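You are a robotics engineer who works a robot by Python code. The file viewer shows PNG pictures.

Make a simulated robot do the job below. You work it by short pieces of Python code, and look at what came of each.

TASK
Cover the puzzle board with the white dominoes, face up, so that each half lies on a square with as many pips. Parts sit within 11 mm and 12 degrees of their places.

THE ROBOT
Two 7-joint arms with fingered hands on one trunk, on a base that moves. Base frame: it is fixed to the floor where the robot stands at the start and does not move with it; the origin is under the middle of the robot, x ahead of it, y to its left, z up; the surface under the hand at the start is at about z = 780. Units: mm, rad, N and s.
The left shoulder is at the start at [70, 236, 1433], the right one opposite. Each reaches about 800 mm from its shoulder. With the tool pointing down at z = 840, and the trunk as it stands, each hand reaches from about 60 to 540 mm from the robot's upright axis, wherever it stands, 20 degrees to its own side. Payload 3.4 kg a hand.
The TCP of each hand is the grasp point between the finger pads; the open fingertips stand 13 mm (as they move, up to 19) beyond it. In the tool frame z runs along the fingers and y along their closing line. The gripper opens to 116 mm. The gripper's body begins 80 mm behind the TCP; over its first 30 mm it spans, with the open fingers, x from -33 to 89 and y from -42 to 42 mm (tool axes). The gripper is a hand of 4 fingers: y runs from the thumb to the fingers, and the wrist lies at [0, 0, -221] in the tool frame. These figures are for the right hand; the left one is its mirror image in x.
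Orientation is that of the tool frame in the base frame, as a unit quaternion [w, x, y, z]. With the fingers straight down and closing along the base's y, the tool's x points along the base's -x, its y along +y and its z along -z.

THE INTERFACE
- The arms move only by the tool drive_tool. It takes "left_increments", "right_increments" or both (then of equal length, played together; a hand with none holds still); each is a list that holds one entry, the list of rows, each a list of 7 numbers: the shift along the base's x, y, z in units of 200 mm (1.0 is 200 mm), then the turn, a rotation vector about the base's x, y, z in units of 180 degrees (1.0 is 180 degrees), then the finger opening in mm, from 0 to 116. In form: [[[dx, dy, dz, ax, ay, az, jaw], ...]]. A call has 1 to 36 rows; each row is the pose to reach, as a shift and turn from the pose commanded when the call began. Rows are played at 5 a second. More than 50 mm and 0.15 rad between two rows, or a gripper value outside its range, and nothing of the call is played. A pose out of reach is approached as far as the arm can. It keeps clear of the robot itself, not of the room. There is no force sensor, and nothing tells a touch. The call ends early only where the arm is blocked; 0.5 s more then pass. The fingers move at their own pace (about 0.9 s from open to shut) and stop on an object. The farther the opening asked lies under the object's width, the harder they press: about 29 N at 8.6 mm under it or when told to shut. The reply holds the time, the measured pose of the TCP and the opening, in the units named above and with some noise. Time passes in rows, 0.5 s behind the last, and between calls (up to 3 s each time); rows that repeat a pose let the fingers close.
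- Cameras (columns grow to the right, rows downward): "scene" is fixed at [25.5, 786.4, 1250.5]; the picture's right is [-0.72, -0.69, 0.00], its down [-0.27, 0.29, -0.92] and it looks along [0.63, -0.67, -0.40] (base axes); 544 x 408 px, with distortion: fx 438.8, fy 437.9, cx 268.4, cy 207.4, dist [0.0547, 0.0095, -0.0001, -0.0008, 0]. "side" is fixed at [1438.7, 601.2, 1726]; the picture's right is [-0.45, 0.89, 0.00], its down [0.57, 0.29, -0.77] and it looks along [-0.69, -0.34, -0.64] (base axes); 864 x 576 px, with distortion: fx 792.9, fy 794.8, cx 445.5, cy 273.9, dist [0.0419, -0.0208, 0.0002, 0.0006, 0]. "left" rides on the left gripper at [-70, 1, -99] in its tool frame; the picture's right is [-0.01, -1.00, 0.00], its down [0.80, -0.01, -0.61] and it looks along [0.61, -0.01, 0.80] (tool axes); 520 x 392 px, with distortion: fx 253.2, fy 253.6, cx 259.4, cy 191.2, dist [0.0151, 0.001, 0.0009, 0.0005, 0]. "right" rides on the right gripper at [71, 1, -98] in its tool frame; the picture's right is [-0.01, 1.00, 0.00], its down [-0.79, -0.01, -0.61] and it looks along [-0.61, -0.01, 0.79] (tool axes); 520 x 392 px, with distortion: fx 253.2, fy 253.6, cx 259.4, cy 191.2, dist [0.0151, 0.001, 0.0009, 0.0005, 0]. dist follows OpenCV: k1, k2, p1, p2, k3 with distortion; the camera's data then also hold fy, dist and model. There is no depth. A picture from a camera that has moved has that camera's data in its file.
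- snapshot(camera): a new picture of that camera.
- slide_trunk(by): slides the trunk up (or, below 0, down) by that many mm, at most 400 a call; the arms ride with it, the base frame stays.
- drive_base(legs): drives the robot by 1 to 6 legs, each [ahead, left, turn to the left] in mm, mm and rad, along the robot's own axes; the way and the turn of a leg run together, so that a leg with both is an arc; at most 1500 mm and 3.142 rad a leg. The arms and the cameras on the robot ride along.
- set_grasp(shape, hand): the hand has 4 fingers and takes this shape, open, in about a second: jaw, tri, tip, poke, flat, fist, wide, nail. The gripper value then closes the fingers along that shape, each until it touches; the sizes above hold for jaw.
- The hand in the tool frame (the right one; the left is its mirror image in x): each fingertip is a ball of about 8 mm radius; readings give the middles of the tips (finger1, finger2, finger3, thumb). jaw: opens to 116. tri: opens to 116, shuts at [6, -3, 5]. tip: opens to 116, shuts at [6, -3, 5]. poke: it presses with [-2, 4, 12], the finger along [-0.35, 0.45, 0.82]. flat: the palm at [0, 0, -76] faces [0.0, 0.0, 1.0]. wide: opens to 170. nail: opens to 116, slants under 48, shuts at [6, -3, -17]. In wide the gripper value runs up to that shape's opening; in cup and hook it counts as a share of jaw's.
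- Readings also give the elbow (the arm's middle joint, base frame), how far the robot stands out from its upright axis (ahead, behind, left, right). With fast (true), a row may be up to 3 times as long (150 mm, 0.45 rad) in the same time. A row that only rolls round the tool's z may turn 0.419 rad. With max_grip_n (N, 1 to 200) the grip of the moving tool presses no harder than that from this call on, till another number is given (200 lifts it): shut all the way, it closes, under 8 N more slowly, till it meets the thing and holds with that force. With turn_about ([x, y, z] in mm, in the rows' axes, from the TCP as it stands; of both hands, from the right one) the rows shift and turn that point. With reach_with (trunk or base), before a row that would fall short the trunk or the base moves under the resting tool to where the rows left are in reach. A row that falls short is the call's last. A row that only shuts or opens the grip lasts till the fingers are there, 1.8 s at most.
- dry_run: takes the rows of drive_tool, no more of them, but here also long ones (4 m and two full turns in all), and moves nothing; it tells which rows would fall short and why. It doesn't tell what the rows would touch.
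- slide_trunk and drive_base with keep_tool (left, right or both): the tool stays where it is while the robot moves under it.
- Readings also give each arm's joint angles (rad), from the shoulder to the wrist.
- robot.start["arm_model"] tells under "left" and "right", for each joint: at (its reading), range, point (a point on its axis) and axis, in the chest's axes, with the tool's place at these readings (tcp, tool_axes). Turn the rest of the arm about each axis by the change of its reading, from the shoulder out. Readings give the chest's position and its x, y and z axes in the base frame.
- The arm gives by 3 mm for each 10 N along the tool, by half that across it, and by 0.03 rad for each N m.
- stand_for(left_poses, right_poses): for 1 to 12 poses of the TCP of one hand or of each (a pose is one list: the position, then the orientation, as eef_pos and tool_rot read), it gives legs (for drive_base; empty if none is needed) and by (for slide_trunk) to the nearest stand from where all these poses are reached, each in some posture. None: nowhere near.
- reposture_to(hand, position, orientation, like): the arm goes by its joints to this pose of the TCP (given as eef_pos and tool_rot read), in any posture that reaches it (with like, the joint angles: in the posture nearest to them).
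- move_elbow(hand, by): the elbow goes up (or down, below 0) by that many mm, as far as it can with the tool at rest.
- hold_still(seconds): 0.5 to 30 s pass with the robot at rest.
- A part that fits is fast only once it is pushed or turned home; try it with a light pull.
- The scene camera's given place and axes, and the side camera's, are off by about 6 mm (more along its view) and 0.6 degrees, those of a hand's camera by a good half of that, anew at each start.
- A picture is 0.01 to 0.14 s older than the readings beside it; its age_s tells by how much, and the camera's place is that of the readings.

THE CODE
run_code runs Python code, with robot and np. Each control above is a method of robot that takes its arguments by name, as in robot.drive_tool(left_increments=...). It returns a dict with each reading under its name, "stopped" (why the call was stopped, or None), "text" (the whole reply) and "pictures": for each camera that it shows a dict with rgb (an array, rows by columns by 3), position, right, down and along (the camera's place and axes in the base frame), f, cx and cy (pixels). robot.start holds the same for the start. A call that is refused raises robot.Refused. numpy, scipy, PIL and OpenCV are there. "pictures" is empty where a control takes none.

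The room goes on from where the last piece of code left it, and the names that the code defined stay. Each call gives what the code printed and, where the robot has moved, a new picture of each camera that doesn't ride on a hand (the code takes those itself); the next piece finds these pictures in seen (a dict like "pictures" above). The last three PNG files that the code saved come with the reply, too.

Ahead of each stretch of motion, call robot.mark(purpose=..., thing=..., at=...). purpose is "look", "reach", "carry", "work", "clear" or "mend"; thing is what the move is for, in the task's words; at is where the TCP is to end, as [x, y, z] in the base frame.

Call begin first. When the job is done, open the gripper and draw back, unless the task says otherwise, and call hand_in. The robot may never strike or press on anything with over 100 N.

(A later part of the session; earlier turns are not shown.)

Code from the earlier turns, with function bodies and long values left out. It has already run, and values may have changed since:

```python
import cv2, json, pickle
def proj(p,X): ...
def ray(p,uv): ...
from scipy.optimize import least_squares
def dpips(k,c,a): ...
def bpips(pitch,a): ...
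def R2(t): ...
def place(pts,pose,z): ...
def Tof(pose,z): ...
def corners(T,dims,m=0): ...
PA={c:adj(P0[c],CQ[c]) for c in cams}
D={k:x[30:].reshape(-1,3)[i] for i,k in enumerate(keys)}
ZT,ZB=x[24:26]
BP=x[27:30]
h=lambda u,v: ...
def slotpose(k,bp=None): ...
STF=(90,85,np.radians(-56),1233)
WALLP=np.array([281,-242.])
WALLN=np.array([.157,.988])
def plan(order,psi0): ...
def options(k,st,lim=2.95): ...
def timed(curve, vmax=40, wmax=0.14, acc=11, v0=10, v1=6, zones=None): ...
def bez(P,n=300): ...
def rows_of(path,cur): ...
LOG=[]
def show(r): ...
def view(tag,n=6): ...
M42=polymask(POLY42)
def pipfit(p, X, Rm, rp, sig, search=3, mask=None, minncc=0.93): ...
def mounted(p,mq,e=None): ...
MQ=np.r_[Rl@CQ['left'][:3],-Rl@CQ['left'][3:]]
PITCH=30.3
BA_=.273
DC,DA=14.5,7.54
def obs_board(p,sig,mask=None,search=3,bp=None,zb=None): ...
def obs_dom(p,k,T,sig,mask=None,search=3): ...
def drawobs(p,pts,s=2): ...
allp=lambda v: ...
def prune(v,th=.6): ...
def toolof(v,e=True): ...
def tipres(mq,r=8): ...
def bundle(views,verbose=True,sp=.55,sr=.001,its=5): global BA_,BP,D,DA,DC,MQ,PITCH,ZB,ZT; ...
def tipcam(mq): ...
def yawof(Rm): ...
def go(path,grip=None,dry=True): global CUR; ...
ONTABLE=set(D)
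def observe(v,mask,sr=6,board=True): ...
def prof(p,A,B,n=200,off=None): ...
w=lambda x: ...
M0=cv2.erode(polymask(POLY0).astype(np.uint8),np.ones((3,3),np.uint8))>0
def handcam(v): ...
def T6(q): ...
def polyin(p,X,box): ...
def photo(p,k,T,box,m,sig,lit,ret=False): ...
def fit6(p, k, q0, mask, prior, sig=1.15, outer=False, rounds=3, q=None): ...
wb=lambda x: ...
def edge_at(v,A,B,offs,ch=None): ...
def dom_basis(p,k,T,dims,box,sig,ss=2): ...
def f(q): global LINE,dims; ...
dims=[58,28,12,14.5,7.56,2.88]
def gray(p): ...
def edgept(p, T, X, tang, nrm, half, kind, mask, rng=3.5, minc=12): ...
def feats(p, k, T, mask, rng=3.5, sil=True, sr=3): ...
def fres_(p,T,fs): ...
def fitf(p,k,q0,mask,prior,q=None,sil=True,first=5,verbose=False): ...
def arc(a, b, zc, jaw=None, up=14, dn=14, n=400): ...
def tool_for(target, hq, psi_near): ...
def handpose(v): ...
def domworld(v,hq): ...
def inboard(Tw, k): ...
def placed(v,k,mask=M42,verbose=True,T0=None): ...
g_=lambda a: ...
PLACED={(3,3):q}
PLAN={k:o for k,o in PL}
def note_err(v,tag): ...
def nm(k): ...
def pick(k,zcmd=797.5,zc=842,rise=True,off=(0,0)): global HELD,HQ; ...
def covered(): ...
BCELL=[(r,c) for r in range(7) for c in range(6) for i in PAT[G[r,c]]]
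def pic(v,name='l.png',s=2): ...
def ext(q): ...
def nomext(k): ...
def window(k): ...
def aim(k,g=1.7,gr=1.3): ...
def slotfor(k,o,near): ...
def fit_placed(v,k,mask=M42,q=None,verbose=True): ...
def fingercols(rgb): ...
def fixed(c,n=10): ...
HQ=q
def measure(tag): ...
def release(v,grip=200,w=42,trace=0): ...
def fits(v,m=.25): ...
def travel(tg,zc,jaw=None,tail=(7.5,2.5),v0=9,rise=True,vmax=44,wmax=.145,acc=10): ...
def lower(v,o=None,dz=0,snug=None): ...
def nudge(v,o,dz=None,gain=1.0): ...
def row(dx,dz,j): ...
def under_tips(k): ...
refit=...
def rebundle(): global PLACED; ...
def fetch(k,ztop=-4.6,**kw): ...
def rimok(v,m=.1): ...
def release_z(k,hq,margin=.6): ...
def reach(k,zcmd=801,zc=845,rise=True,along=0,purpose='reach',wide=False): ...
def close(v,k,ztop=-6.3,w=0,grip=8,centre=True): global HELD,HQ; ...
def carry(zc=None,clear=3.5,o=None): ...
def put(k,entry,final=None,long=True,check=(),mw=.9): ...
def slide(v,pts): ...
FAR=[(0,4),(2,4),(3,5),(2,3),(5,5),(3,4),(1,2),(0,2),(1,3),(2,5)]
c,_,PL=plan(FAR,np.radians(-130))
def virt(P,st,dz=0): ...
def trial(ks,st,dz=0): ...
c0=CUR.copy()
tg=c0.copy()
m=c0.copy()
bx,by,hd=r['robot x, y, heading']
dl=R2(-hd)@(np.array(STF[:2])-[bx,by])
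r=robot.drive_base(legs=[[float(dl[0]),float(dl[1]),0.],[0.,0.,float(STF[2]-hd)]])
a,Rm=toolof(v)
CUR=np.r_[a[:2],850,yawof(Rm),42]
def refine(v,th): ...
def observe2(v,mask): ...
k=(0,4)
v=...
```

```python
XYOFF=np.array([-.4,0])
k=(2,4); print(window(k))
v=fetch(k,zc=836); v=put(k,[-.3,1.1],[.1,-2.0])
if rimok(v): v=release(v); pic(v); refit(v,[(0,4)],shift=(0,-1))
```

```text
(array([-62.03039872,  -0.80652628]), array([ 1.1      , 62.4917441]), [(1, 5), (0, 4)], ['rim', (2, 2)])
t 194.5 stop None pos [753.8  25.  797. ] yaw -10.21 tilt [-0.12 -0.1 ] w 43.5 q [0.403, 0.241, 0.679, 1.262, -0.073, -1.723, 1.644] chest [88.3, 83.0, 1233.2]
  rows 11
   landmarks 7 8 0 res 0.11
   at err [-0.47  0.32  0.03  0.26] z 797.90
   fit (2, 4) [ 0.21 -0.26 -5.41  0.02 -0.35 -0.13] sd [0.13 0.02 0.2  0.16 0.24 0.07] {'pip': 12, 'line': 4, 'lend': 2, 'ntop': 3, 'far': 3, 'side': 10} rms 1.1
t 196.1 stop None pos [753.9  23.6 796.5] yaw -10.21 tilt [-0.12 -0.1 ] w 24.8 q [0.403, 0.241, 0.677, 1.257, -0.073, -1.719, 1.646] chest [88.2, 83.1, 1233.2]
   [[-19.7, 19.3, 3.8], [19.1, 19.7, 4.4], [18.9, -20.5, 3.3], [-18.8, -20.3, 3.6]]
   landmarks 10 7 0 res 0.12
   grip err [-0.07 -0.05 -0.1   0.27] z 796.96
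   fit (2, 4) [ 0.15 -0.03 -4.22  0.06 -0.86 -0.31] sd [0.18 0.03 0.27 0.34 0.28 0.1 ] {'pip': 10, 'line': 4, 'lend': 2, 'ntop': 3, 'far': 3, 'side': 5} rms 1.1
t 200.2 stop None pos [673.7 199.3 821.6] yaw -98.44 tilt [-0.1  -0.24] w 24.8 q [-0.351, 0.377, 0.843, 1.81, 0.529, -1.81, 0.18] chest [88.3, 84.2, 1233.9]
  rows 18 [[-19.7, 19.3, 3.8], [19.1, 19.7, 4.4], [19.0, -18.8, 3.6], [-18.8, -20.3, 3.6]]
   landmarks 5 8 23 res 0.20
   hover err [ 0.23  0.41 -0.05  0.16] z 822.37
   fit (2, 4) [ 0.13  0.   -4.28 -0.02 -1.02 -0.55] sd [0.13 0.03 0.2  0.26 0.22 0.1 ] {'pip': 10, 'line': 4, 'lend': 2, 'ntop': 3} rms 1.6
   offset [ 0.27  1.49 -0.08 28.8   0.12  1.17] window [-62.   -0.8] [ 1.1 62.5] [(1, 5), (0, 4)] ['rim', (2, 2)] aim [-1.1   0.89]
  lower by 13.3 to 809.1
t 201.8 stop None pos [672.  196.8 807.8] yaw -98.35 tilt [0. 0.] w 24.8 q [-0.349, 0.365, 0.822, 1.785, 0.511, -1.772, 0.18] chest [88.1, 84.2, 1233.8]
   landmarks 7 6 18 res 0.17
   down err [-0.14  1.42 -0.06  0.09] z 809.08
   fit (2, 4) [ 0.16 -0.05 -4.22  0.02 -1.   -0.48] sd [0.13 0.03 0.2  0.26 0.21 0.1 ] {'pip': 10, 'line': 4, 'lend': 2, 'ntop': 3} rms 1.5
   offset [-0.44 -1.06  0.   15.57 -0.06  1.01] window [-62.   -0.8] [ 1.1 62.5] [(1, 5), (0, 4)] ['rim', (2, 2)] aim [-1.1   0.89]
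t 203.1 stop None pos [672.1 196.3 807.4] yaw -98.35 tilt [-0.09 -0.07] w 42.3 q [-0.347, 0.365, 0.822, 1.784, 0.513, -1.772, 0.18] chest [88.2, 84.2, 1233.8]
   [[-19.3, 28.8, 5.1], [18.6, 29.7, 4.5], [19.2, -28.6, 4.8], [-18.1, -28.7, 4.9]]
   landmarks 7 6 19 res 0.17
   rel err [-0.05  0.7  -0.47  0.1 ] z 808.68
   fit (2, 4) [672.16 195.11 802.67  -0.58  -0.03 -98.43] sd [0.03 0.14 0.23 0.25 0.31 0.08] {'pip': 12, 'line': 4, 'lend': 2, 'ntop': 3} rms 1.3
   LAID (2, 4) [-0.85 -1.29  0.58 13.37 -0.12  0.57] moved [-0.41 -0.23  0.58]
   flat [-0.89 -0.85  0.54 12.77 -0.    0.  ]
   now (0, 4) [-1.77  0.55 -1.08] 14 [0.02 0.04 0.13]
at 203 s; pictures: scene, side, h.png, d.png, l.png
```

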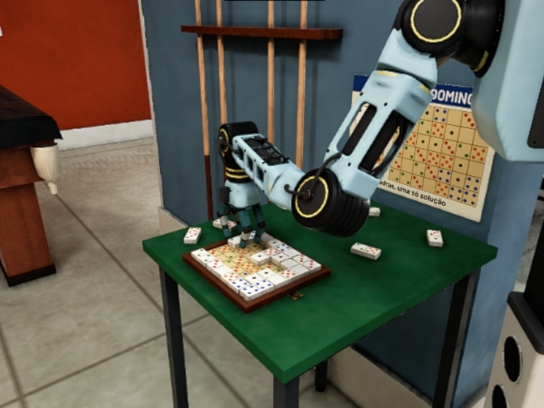

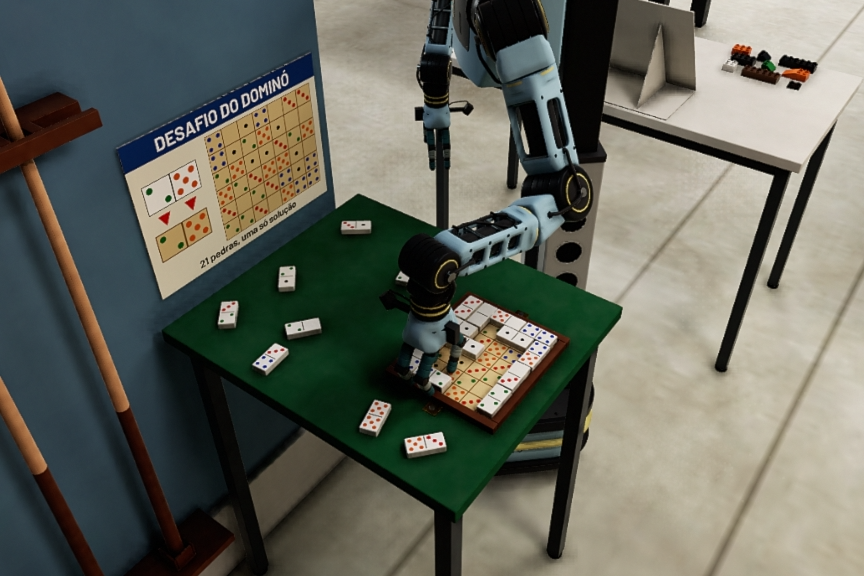

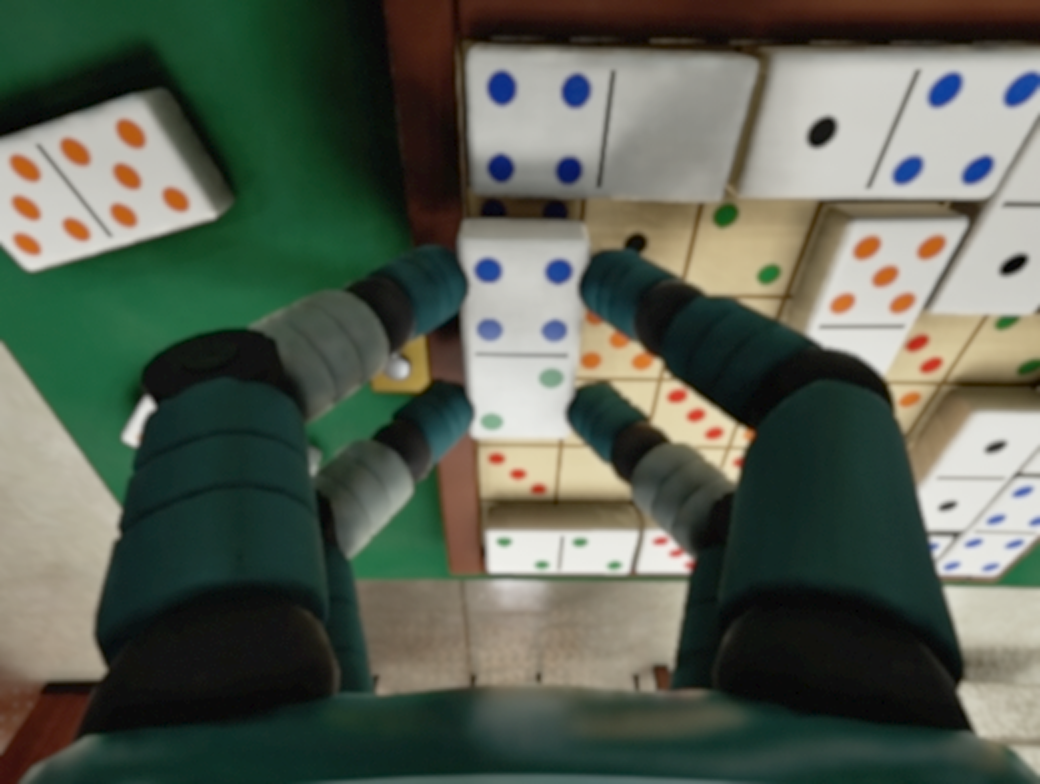

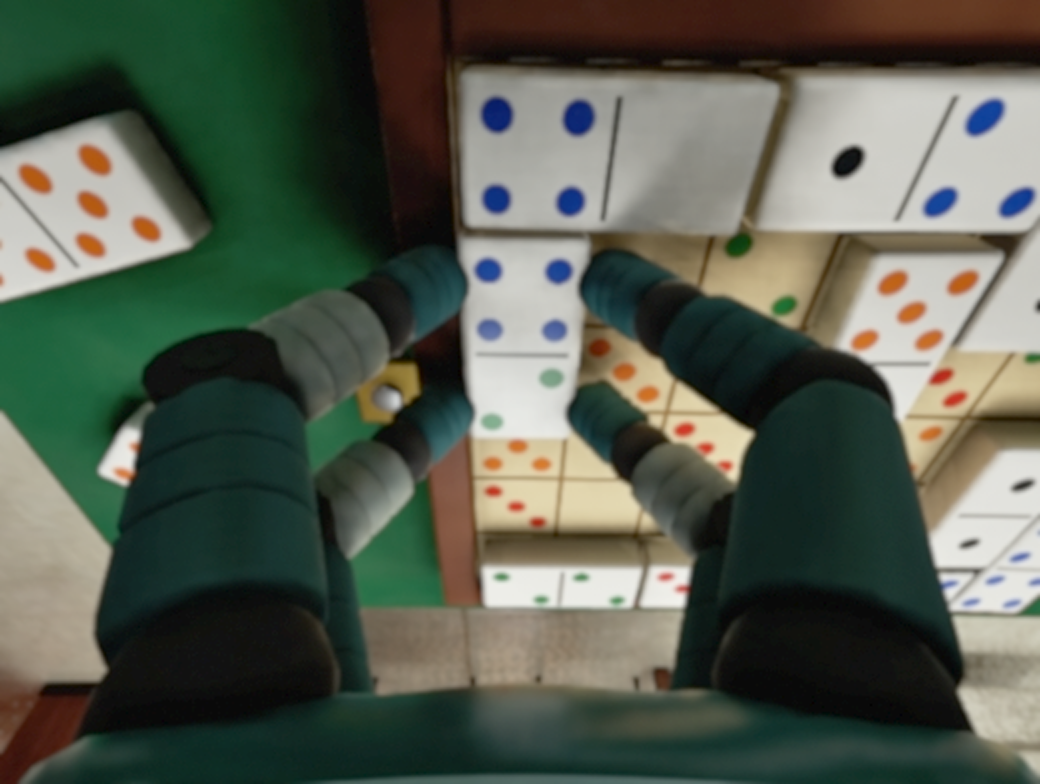

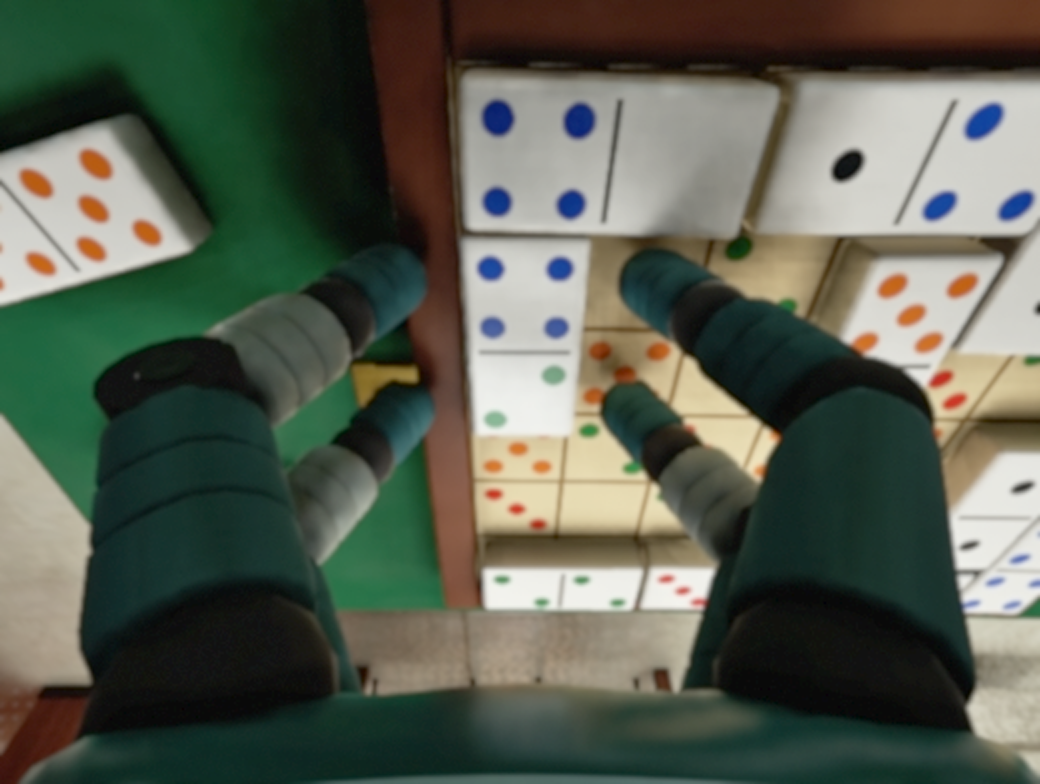

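```python
k=(3,5); print(window(k))
v=fetch(k,zc=838); v=put(k,[-.2,0],[.5,0],check=[(2,4),(2,2)])
if rimok(v): v=release(v); pic(v); refit(v,[(2,4),(2,2)])
```

```text
(array([-122.88442681,   -2.7161264 ]), array([1.1      , 2.4917441]), [(1, 1), (2, 4)], ['rim', (2, 2)])
t 206.0 stop None pos [787.9 247.5 796.1] yaw -50.57 tilt [ 0.21 -0.1 ] w 42.2 q [0.045, 0.609, 0.909, 1.115, 0.325, -1.639, 0.677] chest [88.6, 84.3, 1233.4]
  rows 13
   landmarks 0 4 3 res 0.13
   at err [-0.42  1.2  -1.71 -0.1 ] z 796.16
   fit (3, 5) [ 1.15 -0.87 -4.04 -0.01  0.04  0.09] sd [0.11 0.02 0.16 0.16 0.13 0.06] {'pip': 16, 'line': 4, 'lend': 2, 'far': 3, 'side': 10} rms 1.7
t 207.6 stop None pos [788.1 247.4 795.5] yaw -50.57 tilt [ 0.21 -0.1 ] w 25.3 q [0.047, 0.611, 0.908, 1.114, 0.325, -1.639, 0.677] chest [88.6, 84.3, 1233.3]
   [[-19.1, 19.8, 4.3], [19.2, 20.2, 3.9], [19.2, -19.0, 4.2], [-18.4, -20.5, 3.3]]
   landmarks 0 4 7 res 0.16
   grip err [ 0.22  1.09 -2.16 -0.2 ] z 796.27
   fit (3, 5) [ 0.95  0.5  -4.13 -0.49  0.16 -1.11] sd [0.2  0.03 0.3  0.5  0.29 0.17] {'pip': 12, 'line': 4, 'lend': 2, 'ntop': 2, 'far': 3, 'side': 6} rms 1.7
t 210.6 stop None pos [681.3 259.4 821.8] yaw -97.70 tilt [-0.09 -0.08] w 24.8 q [-0.414, 0.403, 0.981, 1.726, 0.578, -1.778, 0.052] chest [87.1, 84.4, 1232.5]
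  rows 13 [[-19.1, 19.8, 4.3], [19.2, 20.2, 3.9], [19.2, -19.0, 4.2], [-18.4, -20.5, 3.3]]
   landmarks 18 0 9 res 0.09
   hover err [0.04 1.91 0.34 0.21] z 822.66
   fit (3, 5) [ 1.07  0.49 -4.06 -0.4  -0.05 -1.14] sd [0.14 0.03 0.22 0.29 0.24 0.1 ] {'pip': 12, 'line': 4, 'lend': 2} rms 1.3
   offset [-0.12  1.83  0.17 29.31  0.47  0.12] window [-122.9   -2.7] [1.1 2.5] [(1, 1), (2, 4)] ['rim', (2, 2)] aim [-1.1  -0.11]
   now (2, 4) [-0.87 -0.79  0.54] 10 [0.05 0.02 0.15]
   unseen (2, 2)
   window now [-122.9   -2.7] [1.1 2.5]
  lower by 13.6 to 809.1
t 211.8 stop None pos [681.7 257.4 807.7] yaw -98.19 tilt [-0.16  0.01] w 24.8 q [-0.408, 0.394, 0.958, 1.696, 0.565, -1.74, 0.042] chest [87.0, 84.4, 1232.6]
   landmarks 16 0 8 res 0.10
   down err [-0.67  1.52  0.05 -0.09] z 808.81
   fit (3, 5) [ 1.06  0.48 -4.07 -0.41 -0.04 -1.17] sd [0.14 0.03 0.22 0.29 0.24 0.1 ] {'pip': 12, 'line': 4, 'lend': 2, 'ntop': 1} rms 1.3
   offset [-0.18 -0.5  -0.33 15.44  0.58  0.16] window [-122.9   -2.7] [1.1 2.5] [(1, 1), (2, 4)] ['rim', (2, 2)] aim [-1.1  -0.09]
t 213.9 stop None pos [683.2 256.2 806.3] yaw -98.19 tilt [-0.16  0.01] w 43.0 q [-0.405, 0.396, 0.955, 1.691, 0.564, -1.737, 0.044] chest [87.1, 84.4, 1232.5]
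   [[-19.1, 29.1, 5.5], [19.4, 29.0, 3.7], [18.9, -29.3, 5.2], [-19.2, -29.5, 4.5]]
   landmarks 14 0 8 res 0.11
   rel err [ 0.35  0.78 -0.68 -0.09] z 808.08
   fit (3, 5) [681.42 255.06 802.8   -0.62   0.06 -99.16] sd [0.02 0.14 0.23 0.24 0.33 0.07] {'pip': 16, 'line': 4, 'lend': 2, 'ntop': 2} rms 1.3
   LAID (3, 5) [-1.09 -0.63 -0.15 13.5  -0.03  0.62] moved [-0.91 -0.13  0.18]
   flat [-1.12 -0.13 -0.2  12.8   0.    0.  ]
   now (2, 4) [-0.75 -0.79  0.57] 10 [0.04 0.02 0.15]
   now (2, 2) [-2.05  1.01  0.44] 12 [0.03 0.13 0.22]
at 214 s; pictures: scene, side, h.png, d.png, l.png
```

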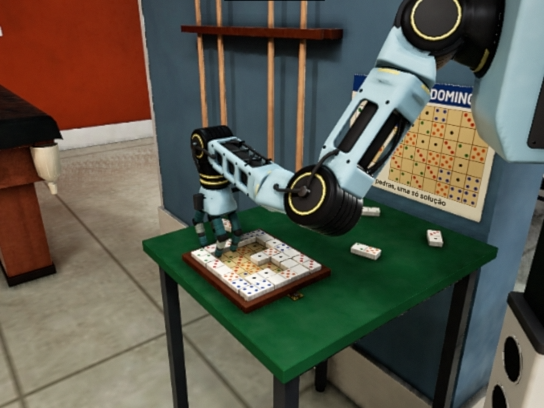

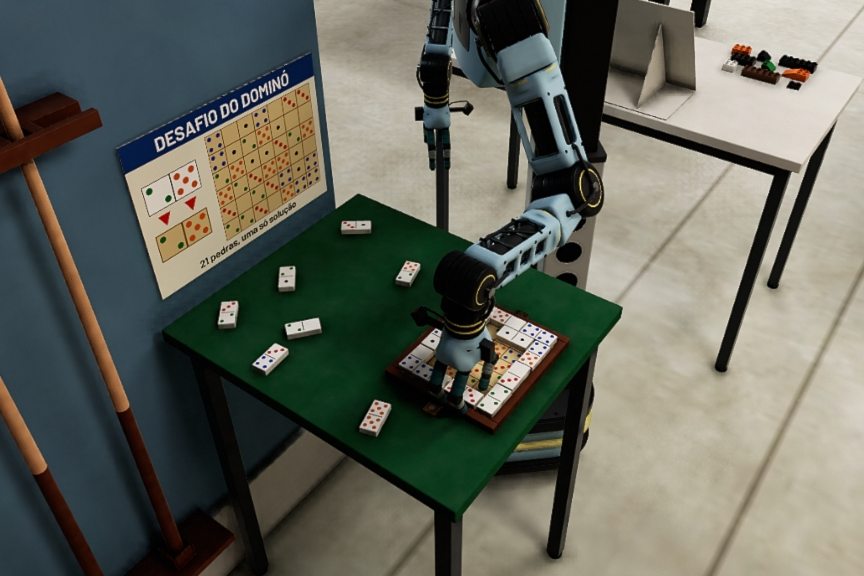

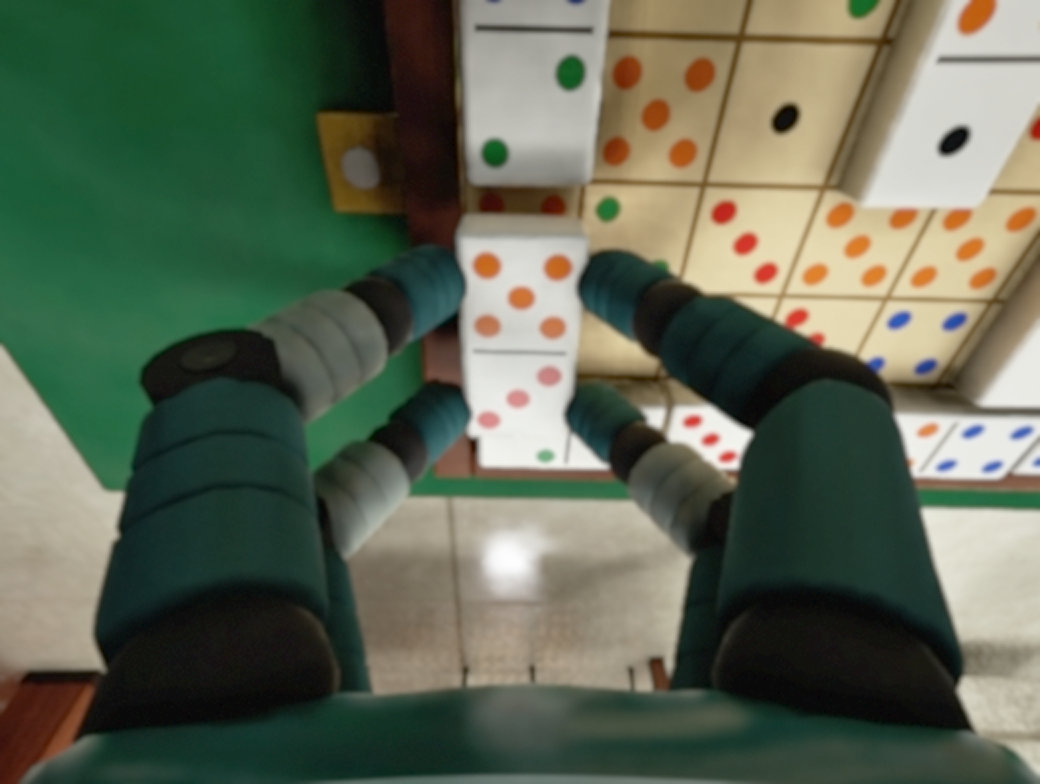

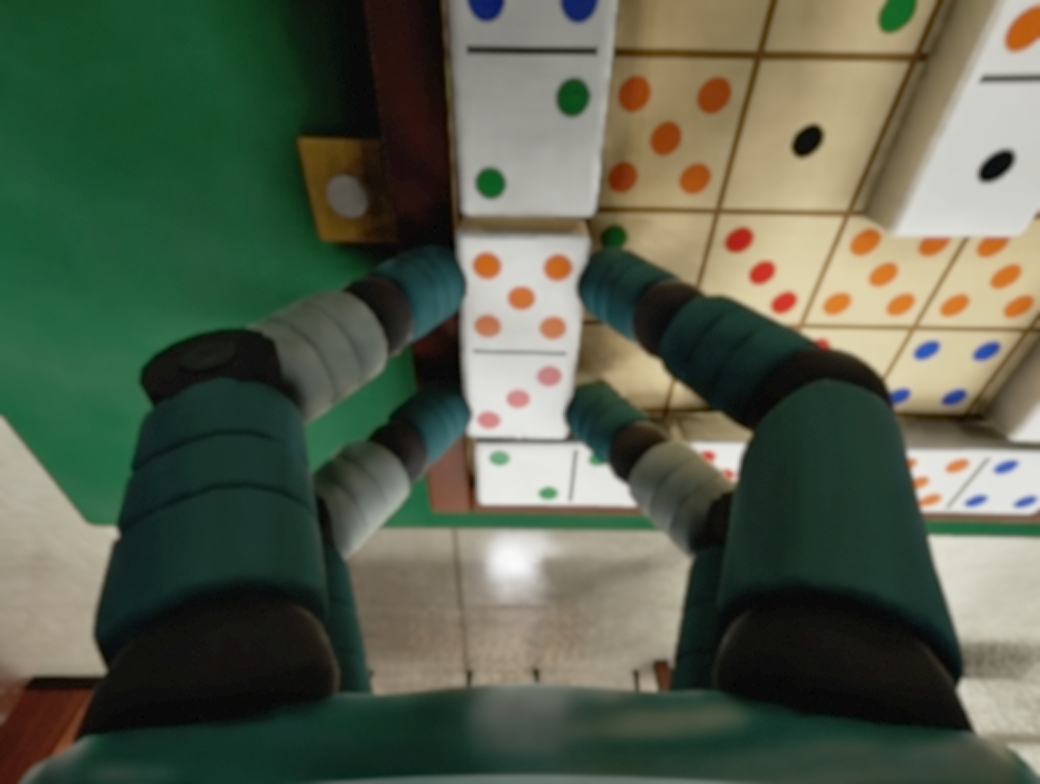

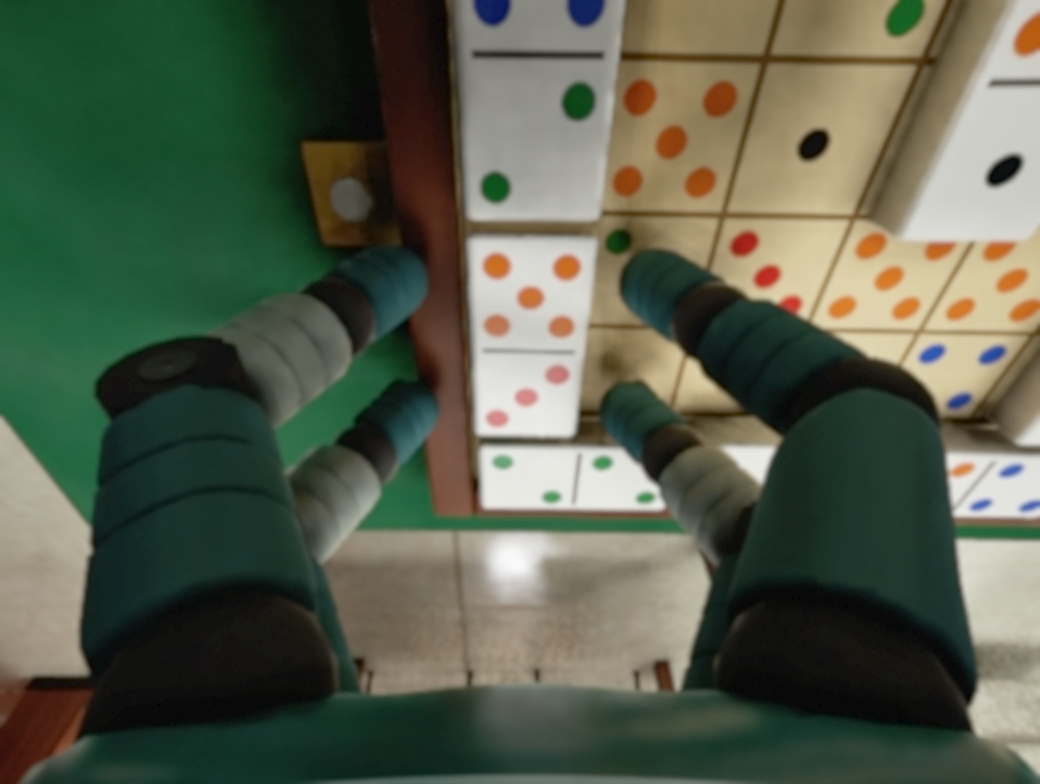

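```python
S=PA['side']
for uv in[(205,250),(190,215),(120,185),(35,270),(245,820)]:
    d=ray(S,h(*uv))[0]; o=S['position']
    print(uv,[np.round(o+d*((WALLP-o[:2])@WALLN+off)/(d[:2]@WALLN)).tolist() for off in(0,40,90)])
print(D[(2,3)],window((2,3)))
```

```text
(205, 250) [[732.0, -314.0, 1146.0], [759.0, -278.0, 1168.0], [794.0, -232.0, 1197.0]]
(190, 215) [[735.0, -314.0, 1175.0], [762.0, -278.0, 1197.0], [797.0, -233.0, 1224.0]]
(120, 185) [[776.0, -321.0, 1216.0], [802.0, -284.0, 1236.0], [834.0, -239.0, 1261.0]]
(35, 270) [[850.0, -332.0, 1184.0], [873.0, -296.0, 1205.0], [902.0, -250.0, 1232.0]]
(245, 820) [[854.0, -333.0, 632.0], [877.0, -296.0, 675.0], [905.0, -250.0, 729.0]]
[ 692.51736641 -194.39059459   -2.56950932] (array([-1.01235672, -2.25750259]), array([0.94537376, 1.65723677]), [(0, 5), (0, 1)], [(1, 5), (1, 1)])
at 214 s; pictures: none, as the robot has not moved
```

```python
def fetch(k,ztop=-4.6,**kw):
    v=reach(k,zcmd=ZT+6,**kw)
    q=v['hq']
    if v['n']<10 or abs(q[0])>5 or abs(q[1])>4: pic(v); raise RuntimeError('check the pick')
    v=close(v,k,ztop=ztop)
    w=LOG[-1]['left_width']
    if not(22<w<28.5) or not(-5.45<HQ[2]<-1.5): pic(v); raise RuntimeError('check the grip')
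    return v
XYOFF=np.array([-.2,.8]); MH=M0.copy(); MH[100:226,224:304]=False
k=(2,3)
v=fetch(k,ztop=-5.1,zc=838); pic(v,'g.png')
v=carry(o=np.array([0,-.3]),clear=2.8,zc=838); pic(v,'h.png'); assert v['ok']
refit(v,[(0,5),(1,5),(1,1),(0,1),(0,0)],mask=MH); print(window(k))
```

```text
t 218.5 stop None pos [ 693.3 -194.1  798.5] yaw -147.01 tilt [-0.13  0.44] w 43.0 q [0.75, 0.302, -0.192, 0.794, 0.351, -1.532, -0.099] chest [88.0, 83.3, 1232.7]
  rows 17
   landmarks 0 1 0 res 0.02
   at err [ 1.58  2.09 -0.26  0.2 ] z 798.01
   fit (2, 3) [ 0.6  -0.6  -6.29  0.02 -0.09 -0.44] sd [0.12 0.03 0.19 0.16 0.15 0.09] {'pip': 10, 'line': 4, 'lend': 2, 'ntop': 3, 'far': 3, 'side': 10} rms 0.7
t 220.3 stop None pos [ 693.  -193.   796.5] yaw -147.01 tilt [-0.17  0.19] w 26.3 q [0.75, 0.3, -0.192, 0.789, 0.349, -1.527, -0.099] chest [88.0, 83.3, 1232.7]
   [[-19.3, 18.3, 4.8], [19.4, 21.1, 4.2], [19.2, -19.4, 4.3], [-18.7, -20.0, 3.7]]
   landmarks 0 0 0 res 0.00
   grip err [0.64 0.76 0.49 0.19] z 797.56
   fit (2, 3) [ 0.3   0.17 -4.46 -0.44 -0.6  -2.34] sd [0.21 0.06 0.32 0.42 0.32 0.24] {'pip': 8, 'line': 4, 'lend': 2, 'ntop': 3, 'far': 3, 'side': 6} rms 1.2
t 226.4 stop None pos [540.4 231.3 821.6] yaw -6.54 tilt [0. 0.] w 25.9 q [-0.492, -0.15, 1.028, 2.255, 0.358, -1.847, 1.536] chest [86.8, 85.1, 1233.4]
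  rows 25 [[-19.3, 18.3, 4.8], [19.4, 21.1, 4.2], [19.2, -19.4, 4.3], [-18.6, -20.9, 3.4]]
   landmarks 11 0 20 res 0.13
   hover err [ 0.12  0.73 -0.46  0.01] z 821.50
   fit (2, 3) [ 0.78  0.18 -4.33 -0.35 -0.4  -2.41] sd [0.16 0.03 0.25 0.32 0.28 0.12] {'pip': 8, 'line': 4, 'lend': 2, 'ntop': 3} rms 1.1
   offset [ 0.86 -0.34 -0.06 27.87 -0.5   0.4 ] window [-1.  -2.3] [0.9 1.7] [(0, 5), (0, 1)] [(1, 5), (1, 1)] aim [-0.03 -0.3 ]
   unseen (0, 5)
   now (1, 5) [-0.57  1.96  0.97] 17 [0.03 0.02 0.08]
   unseen (1, 1)
   unseen (0, 1)
   unseen (0, 0)
(array([-1.01235672, -2.25750259]), array([0.94380966, 1.65723677]), [(0, 5), (0, 1)], [(1, 5), (1, 1)])
at 226 s; pictures: scene, side, g.png, h.png
```

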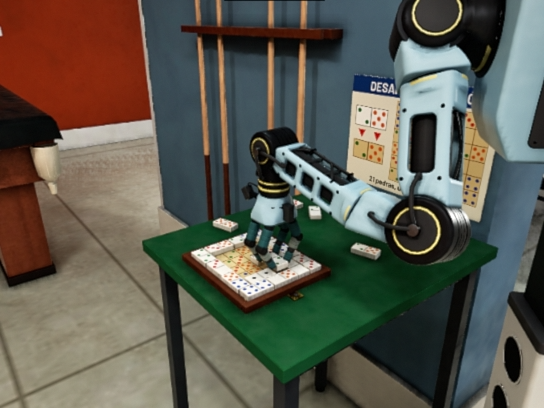

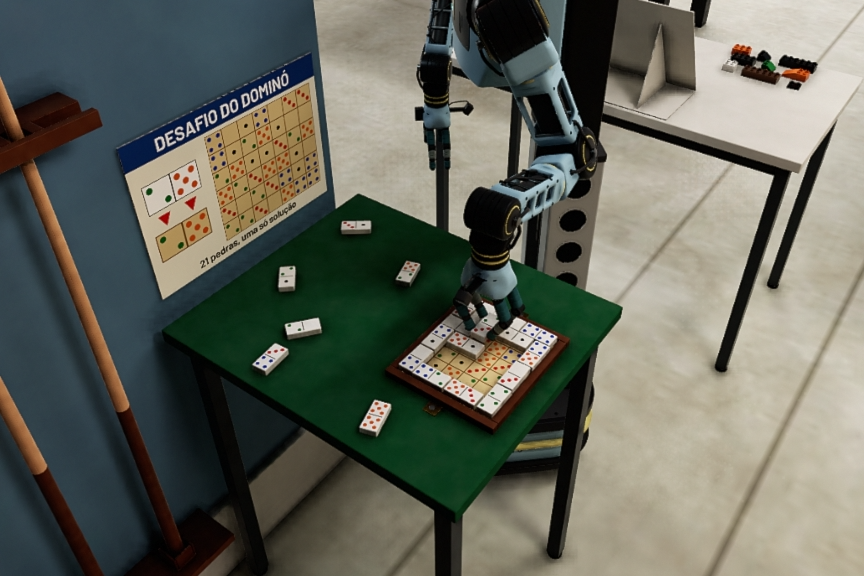

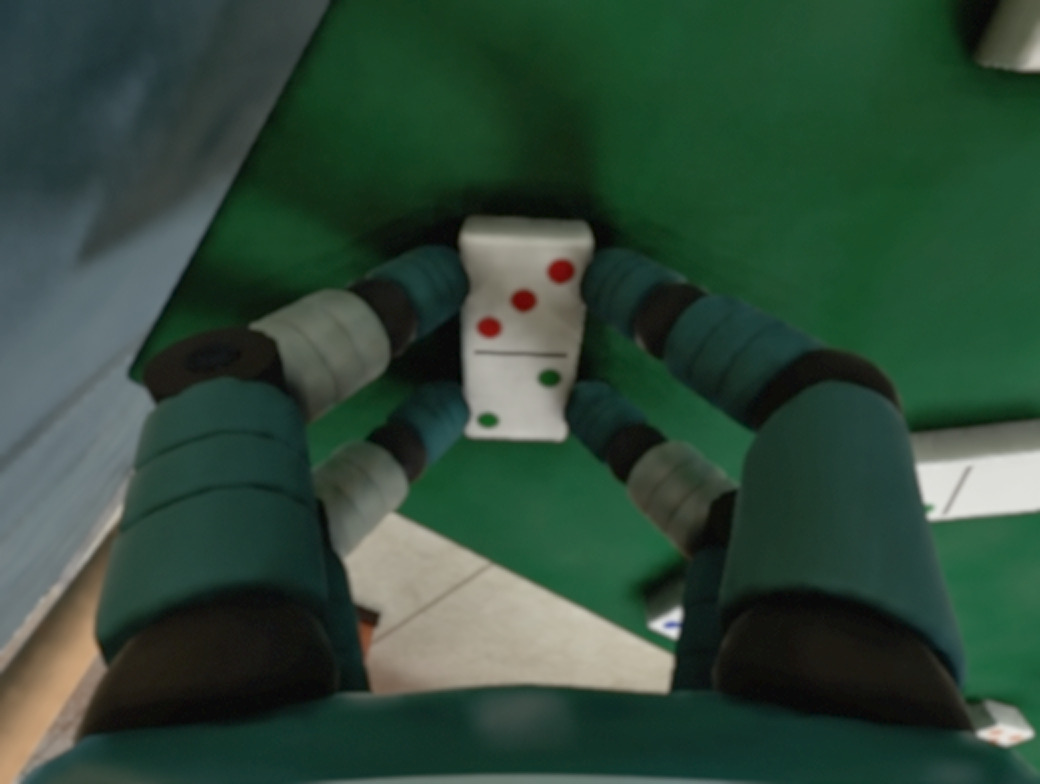

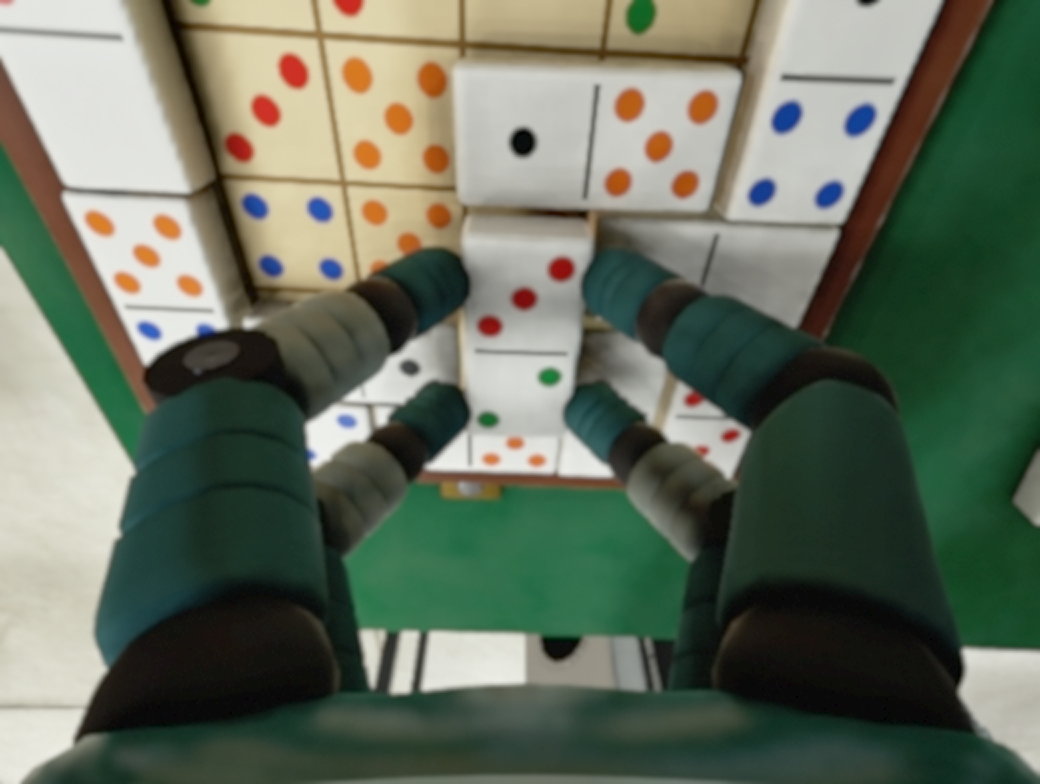

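```python
import inspect
print(CUR, HELD, k)
print({kk:(vv if not isinstance(vv,(np.ndarray,dict)) or np.size(vv)<20 and not isinstance(vv,dict) else type(vv)) for kk,vv in v.items()})
print(PLAN)
print(PLACED)
```

```text
[542.0386013  230.89061499 821.9565573   -0.11621556   0.        ] (2, 3) (2, 3)
{'position': array([612. , 223.6, 922.2]), 'right': array([-0.106 , -0.9944, -0.0011]), 'down': array([-0.7914,  0.0837,  0.6056]), 'along': array([-0.602 ,  0.065 , -0.7958]), 'f': 253.2, 'cx': 259.4, 'cy': 191.2, 'fy': 253.6, 'dist': array([0.0151, 0.001 , 0.0009, 0.0005, 0.    ]), 'model': 'radial', 'age_s': 0.069, 'rgb': <class 'numpy.ndarray'>, 'tag': 'hover23', 'r': <class 'dict'>, 'op': [(array([494.53685138, 170.63101467, 802.67260653]), array([364.99219503, 217.16012881])), (array([489.93397807, 231.84596308, 802.01012538]), array([267.98249069, 229.84485536])), (array([492.23945663, 246.76507315, 802.00700293]), array([245.19112577, 229.12656198])), (array([513.23144025, 288.58249204, 801.99582532]), array([173.01466106, 210.18422185])), (array([567.28195205, 159.3917111 , 802.04567101]), array([414.18566359,  97.00651206])), (array([569.51944068, 174.32116921, 802.04231496]), array([380.50226907,  95.73882228])), (array([582.21140713, 157.15422074, 802.03595693]), array([429.59636477,  59.66956413])), (array([584.44889576, 172.08367886, 802.03260089]), array([392.87625915,  58.32438945])), (array([550.5935189 , 330.48930755, 802.01934396]), array([ 74.27718789, 164.91348146])), (array([579.17521805, 325.90871959, 802.03419749]), array([ 49.37705885, 111.36109457])), (array([576.78634493, 311.00273705, 802.02669182]), array([ 83.18327548, 113.13675346])), (array([564.26923624, 328.29759648, 802.02645105]), array([ 63.17813261, 140.96552936])), (array([561.88036313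, 313.39161395, 802.01894538]), array([ 94.42857279, 142.43155792])), (array([570.52779059, 319.65016677, 802.02657143]), array([ 72.86266514, 127.55102225])), (array([586.11176629, 226.76955181, 802.0273847 ]), array([261.02724013,  70.75333464])), (array([588.51685551, 189.58031306, 802.02993597]), array([350.97723281,  53.23047538])), (array([573.56703969, 191.67747625, 802.02992999]), array([342.08375201,  91.86524031])), (array([590.61401869, 204.53012884, 802.02888185]), array([314.28030083,  52.07811841])), (array([575.66420287, 206.62729203, 802.02887588]), array([308.53882949,  90.94105106])), (array([582.09052919, 198.10380254, 802.02940592]), array([328.91981435,  72.99083368]))], 'ob': [(42, array([146.32453627,  35.25137698])), (43, array([132.48158664,  55.00696713])), (44, array([118.72637136,  73.36080858])), (45, array([178.19866157,  37.34147301])), (47, array([183.21310668,  77.05455619])), (49, array([198.97172099,  59.04660242])), (65, array([126.7771844 , 102.90035485])), (66, array([159.5481519 , 104.51860286])), (67, array([134.79472241, 132.85086185])), (68, array([165.19484912, 134.32158978])), (69, array([186.89322893, 105.92377261]))], 'od': <class 'dict'>, 'e': array([-0.06292565,  0.61304559, -1.4060915 , -0.00214197, -0.00015239, -0.00036324]), 'hq': array([ 0.77996897,  0.17554041, -4.33377843, -0.00613199, -0.00700913, -0.04205189]), 'o': array([ 0.86212631, -0.34098283, -0.05612631, 27.87008652, -0.49557063,  0.40119419]), 'ok': np.True_}
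{(3, 3): (np.float64(-0.12037417240784798), np.float64(-0.15770130079384792), np.float64(2.4124152098262197), np.float64(2.193137949004374)), (0, 0): (np.float64(-1.5295006224228336), np.float64(-0.15770130079384792), np.float64(0.8609223720057257), np.float64(2.09673424077208)), (0, 5): (np.float64(-1.6580627893946132), np.float64(-1.7278759594743862), 0, 0), (4, 4): (np.float64(-1.8675022996339325), np.float64(-1.7278759594743862), 0, 0), (0, 1): (np.float64(-3.2679834658120823), np.float64(-1.7284976275887463), np.float64(-1.3455973951263074), np.float64(0.512072900887738)), (1, 4): (np.float64(-1.6617752961542658), np.float64(-3.2992939543836424), np.float64(1.1283943744547296), np.float64(-1.1084087301263024)), (1, 5): (np.float64(-2.321287905152458), np.float64(-1.7278759594743862), 0, 0), (2, 3): (np.float64(-2.569509315403765), np.float64(-0.15710669892055043), np.float64(-0.0023092696647988298), np.float64(1.9743018858668808)), (1, 1): (np.float64(-1.9373154697137058), np.float64(-1.7278759594743862), 0, 0), (4, 5): (np.float64(-1.286891565014237), np.float64(-3.2984375979712013), np.float64(1.8084825570829417), np.float64(-1.4633601980633069)), (5, 5): (np.float64(0.12576957102039188), np.float64(-0.1571066989205505), np.float64(2.212903704959193), np.float64(1.8962945164534113)), (3, 4): (np.float64(-0.06801152514866214), np.float64(-3.2986993525103436), np.float64(2.3954869372358614), np.float64(-1.3529853223604356)), (0, 3): (np.float64(-4.895329576297772), np.float64(-0.1568449443814061), np.float64(-1.4578706294560737), np.float64(1.576216994758549)), (1, 2): (np.float64(-2.564922287825986), np.float64(-3.2986993525103436), np.float64(0.5617133860229147), np.float64(-1.0118445912332934)), (1, 3): (np.float64(-4.203072621311057), np.float64(-1.7279030257154488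), np.float64(-0.4134111742139379), np.float64(0.40302868845195494)), (0, 4): (np.float64(-0.6793223773361771), np.float64(-0.15710669892055043), np.float64(1.8902405049470543), np.float64(2.2072965917553375)), (2, 5): (np.float64(-2.9952205385943973), np.float64(-1.727903025715445), np.float64(0.2288722157238139), np.float64(0.3985062776119723)), (0, 2): (np.float64(-0.8270217320163497), np.float64(-3.2986993525103427), np.float64(1.946150335908373), np.float64(-1.321538720983133)), (2, 2): (np.float64(-1.2740903539558606), np.float64(-0.15707963267948966), 0, 0), (2, 4): (np.float64(-0.18449335120428326), np.float64(-1.7279030257154488), np.float64(2.2016253257200162), np.float64(0.4770065766782028)), (3, 5): (np.float64(-0.8808070778609774), np.float64(-1.7279030257154486), np.float64(0.9475359608386422), np.float64(0.28405646358794323))}
{(3, 3): array([502.57755764, 176.97750286, 802.66141131,  -0.00155461,   0.00016527,   2.98135712]), (0, 0): array([507.74563018, 206.22379478, 801.79717175,   0.        ,   0.        ,  -0.13992503]), (0, 5): array([500.75660903, 252.45621433, 802.00232712,  -0.00013879,   0.00045625,  -1.72411553]), (0, 1): array([550.09897713, 185.04401847, 801.99587592,  -0.00000243,  -0.00001533,   1.413193  ]), (4, 4): array([509.66848157, 311.58713588, 801.93628436,  -0.00266774,   0.00051349,  -1.7473518 ]), (1, 4): array([590.17877807, 163.5925402 , 802.02982275,  -0.00012448,   0.00066932,   2.99282907]), (4, 5): array([556.23694101, 321.94046075, 802.01914467,   0.00040972,  -0.00058535,  -0.15891153]), (0, 3): array([613.66477868, 311.29796121, 802.05354879,   0.00010032,   0.00014055,  -0.15421648]), (2, 2): array([672.94203502, 303.5571079 , 802.03248574,  -0.00009241,  -0.00108325,  -0.14949964]), (1, 1): array([533.27881412, 278.87242786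, 801.94295532,  -0.00022139,   0.00003076,  -1.7192949 ]), (1, 5): array([584.05306392, 212.28779494, 802.00886093,   0.00057321,   0.0002334 ,  -1.71095413]), (0, 4): array([649.68233027, 154.8980412 , 802.10516836,   0.00053996,  -0.00034331,  -0.17592243]), (2, 4): array([672.33513974, 195.51636382, 802.04173154,   0.00036193,  -0.00017972,  -1.71799057]), (3, 5): array([681.46500176, 255.4980647 , 802.09474402,  -0.00002002,   0.00000468,  -1.73140452])}
at 226 s; pictures: none, as the robot has not moved
```

```python
robot.mark(purpose='carry',thing=nm(k),at=[542,231,817])
v=lower(v,o=[0,-.3]); pic(v,'d.png'); print(v['ok'], toolof(v)[0], LOG[-1]['left_fingertips'])
```

```text
lower by 3.7 to 817.8
t 227.0 stop None pos [540.6 231.9 817.3] yaw -6.54 tilt [0. 0.] w 25.9 q [-0.494, -0.155, 1.026, 2.25, 0.354, -1.836, 1.532] chest [86.8, 85.1, 1233.4]
   landmarks 10 0 21 res 0.11
   down err [ 0.25  0.64  0.09 -0.07] z 818.34
   fit (2, 3) [ 0.8   0.18 -4.31 -0.38 -0.38 -2.42] sd [0.16 0.03 0.24 0.31 0.28 0.12] {'pip': 8, 'line': 4, 'lend': 2, 'ntop': 3} rms 1.1
   offset [ 0.18 -0.37 -0.09 24.74 -0.58  0.42] window [-1.  -2.3] [0.9 1.7] [(0, 5), (0, 1)] [(1, 5), (1, 1)] aim [-0.03 -0.3 ]
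True [541.44817691 231.70853776 818.34454695] [[-19.3, 18.3, 4.8], [19.4, 21.1, 4.2], [19.2, -19.4, 4.3], [-18.6, -20.9, 3.4]]
at 227 s; pictures: scene, side, d.png
```

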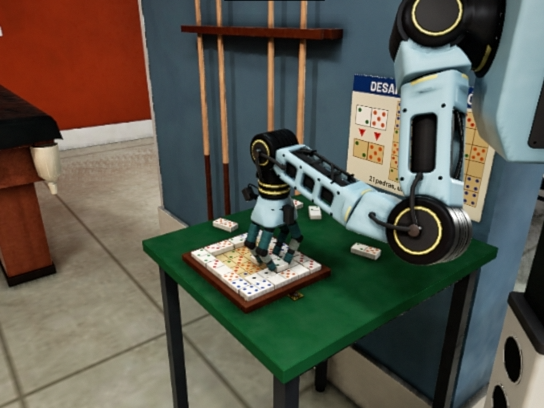

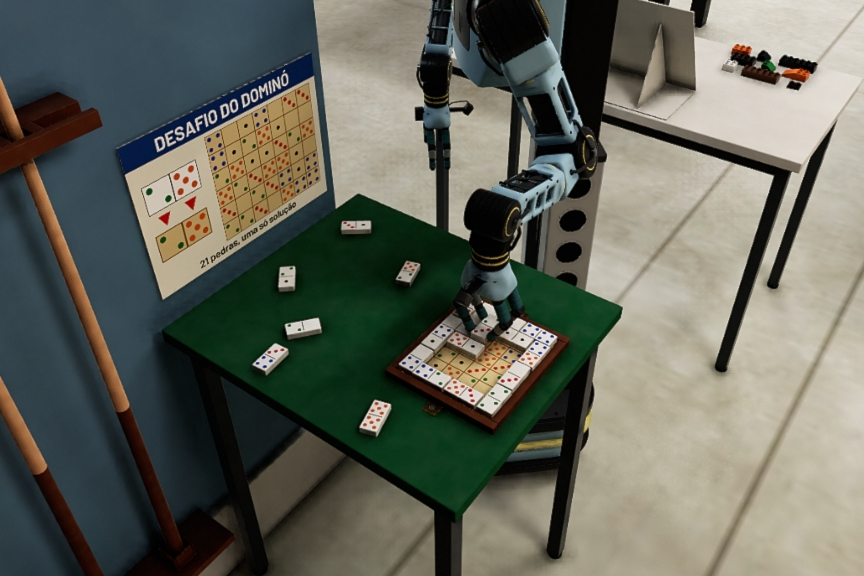

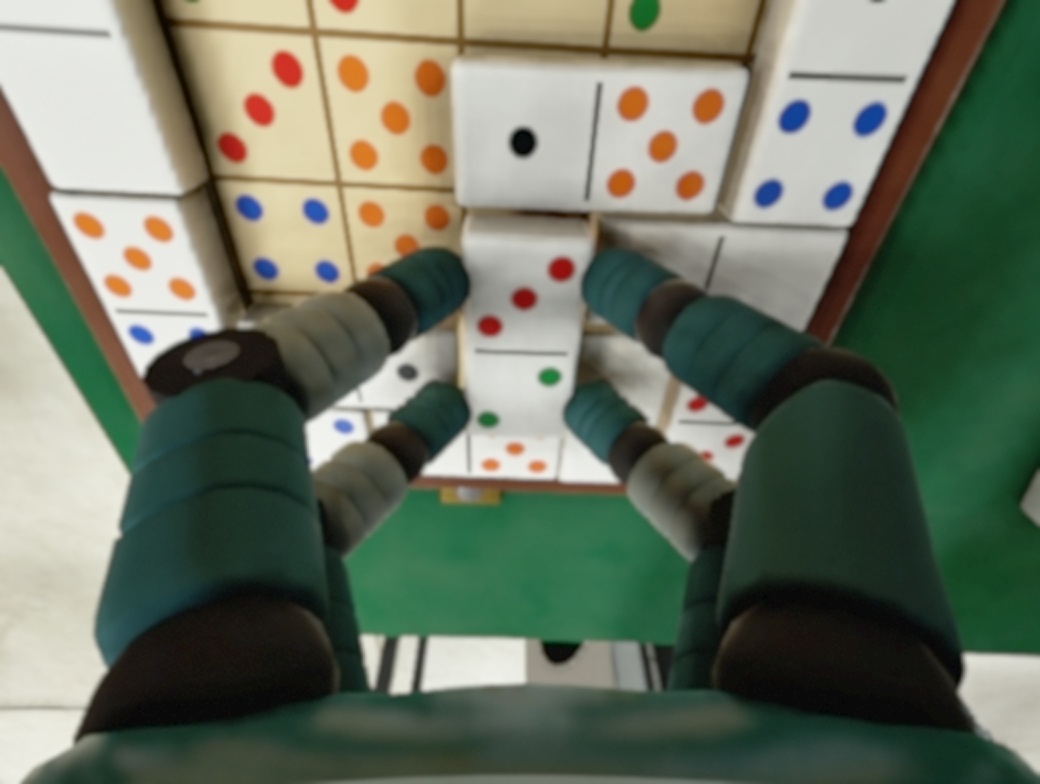

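```python
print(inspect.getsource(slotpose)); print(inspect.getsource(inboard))
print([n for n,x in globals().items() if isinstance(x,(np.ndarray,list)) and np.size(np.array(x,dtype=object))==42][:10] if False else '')
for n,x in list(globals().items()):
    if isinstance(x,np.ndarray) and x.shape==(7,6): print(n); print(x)
```

```text
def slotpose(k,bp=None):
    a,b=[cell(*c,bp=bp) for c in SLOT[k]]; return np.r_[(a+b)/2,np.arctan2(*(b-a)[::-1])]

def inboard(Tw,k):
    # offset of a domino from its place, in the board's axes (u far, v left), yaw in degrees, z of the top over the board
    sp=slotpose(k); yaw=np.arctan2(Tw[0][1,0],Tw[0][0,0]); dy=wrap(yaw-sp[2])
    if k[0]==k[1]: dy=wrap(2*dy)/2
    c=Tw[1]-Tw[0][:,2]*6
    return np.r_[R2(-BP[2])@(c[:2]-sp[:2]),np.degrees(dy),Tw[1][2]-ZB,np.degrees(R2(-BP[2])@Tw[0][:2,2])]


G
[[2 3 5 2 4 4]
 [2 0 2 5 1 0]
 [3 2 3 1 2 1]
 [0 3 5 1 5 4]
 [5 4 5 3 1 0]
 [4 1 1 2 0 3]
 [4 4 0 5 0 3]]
at 227 s; pictures: none, as the robot has not moved
```

```python
v=nudge(v,[0,-.3],dz=-.9); print(v['ok'],toolof(v)[0],LOG[-1]['left_fingertips'])
if v['ok'] and abs(v['o'][0])<.6 and abs(v['o'][1]+.3)<1:
    v=release(v); pic(v,'r.png')
```

```text
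t 227.6 stop None pos [541.  232.4 817.1] yaw -6.54 tilt [0. 0.] w 25.9 q [-0.494, -0.157, 1.025, 2.248, 0.353, -1.833, 1.532] chest [86.8, 85.1, 1233.4]
   landmarks 10 0 20 res 0.10
   nudge err [ 0.16  0.37  0.05 -0.15] z 817.40
   fit (2, 3) [ 0.81  0.18 -4.29 -0.38 -0.38 -2.43] sd [0.16 0.03 0.24 0.31 0.28 0.12] {'pip': 8, 'line': 4, 'lend': 2, 'ntop': 3} rms 1.1
   offset [-0.04 -0.59 -0.08 23.81 -0.58  0.45] window [-1.  -2.3] [0.9 1.7] [(0, 5), (0, 1)] [(1, 5), (1, 1)] aim [-0.03 -0.3 ]
True [541.18190889 231.5298523  817.40020531] [[-19.3, 18.3, 4.8], [19.4, 21.1, 4.2], [19.2, -19.4, 4.3], [-18.6, -20.9, 3.4]]
t 228.5 stop None pos [541.  232.3 817.1] yaw -6.54 tilt [0. 0.] w 42.3 q [-0.494, -0.157, 1.025, 2.248, 0.353, -1.833, 1.532] chest [86.7, 85.0, 1233.4]
   [[-18.6, 29.0, 5.5], [18.9, 27.6, 4.6], [18.9, -27.8, 3.8], [-18.7, -28.8, 4.1]]
   landmarks 10 0 22 res 0.14
   rel err [ 0.07  0.24 -0.08 -0.14] z 817.27
   fit (2, 3) [541.99 232.58 802.02  -0.38  -0.28  -5.64] sd [0.22 0.04 0.39 0.43 0.39 0.1 ] {'pip': 10, 'line': 4, 'lend': 2, 'ntop': 3} rms 1.1
   LAID (2, 3) [-0.25  0.38  3.37 12.72 -0.33  0.34] moved [-0.21  0.97  3.45]
   flat [-0.33  0.41  3.32 12.64 -0.03  0.01]
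at 229 s; pictures: scene, side, r.png
```

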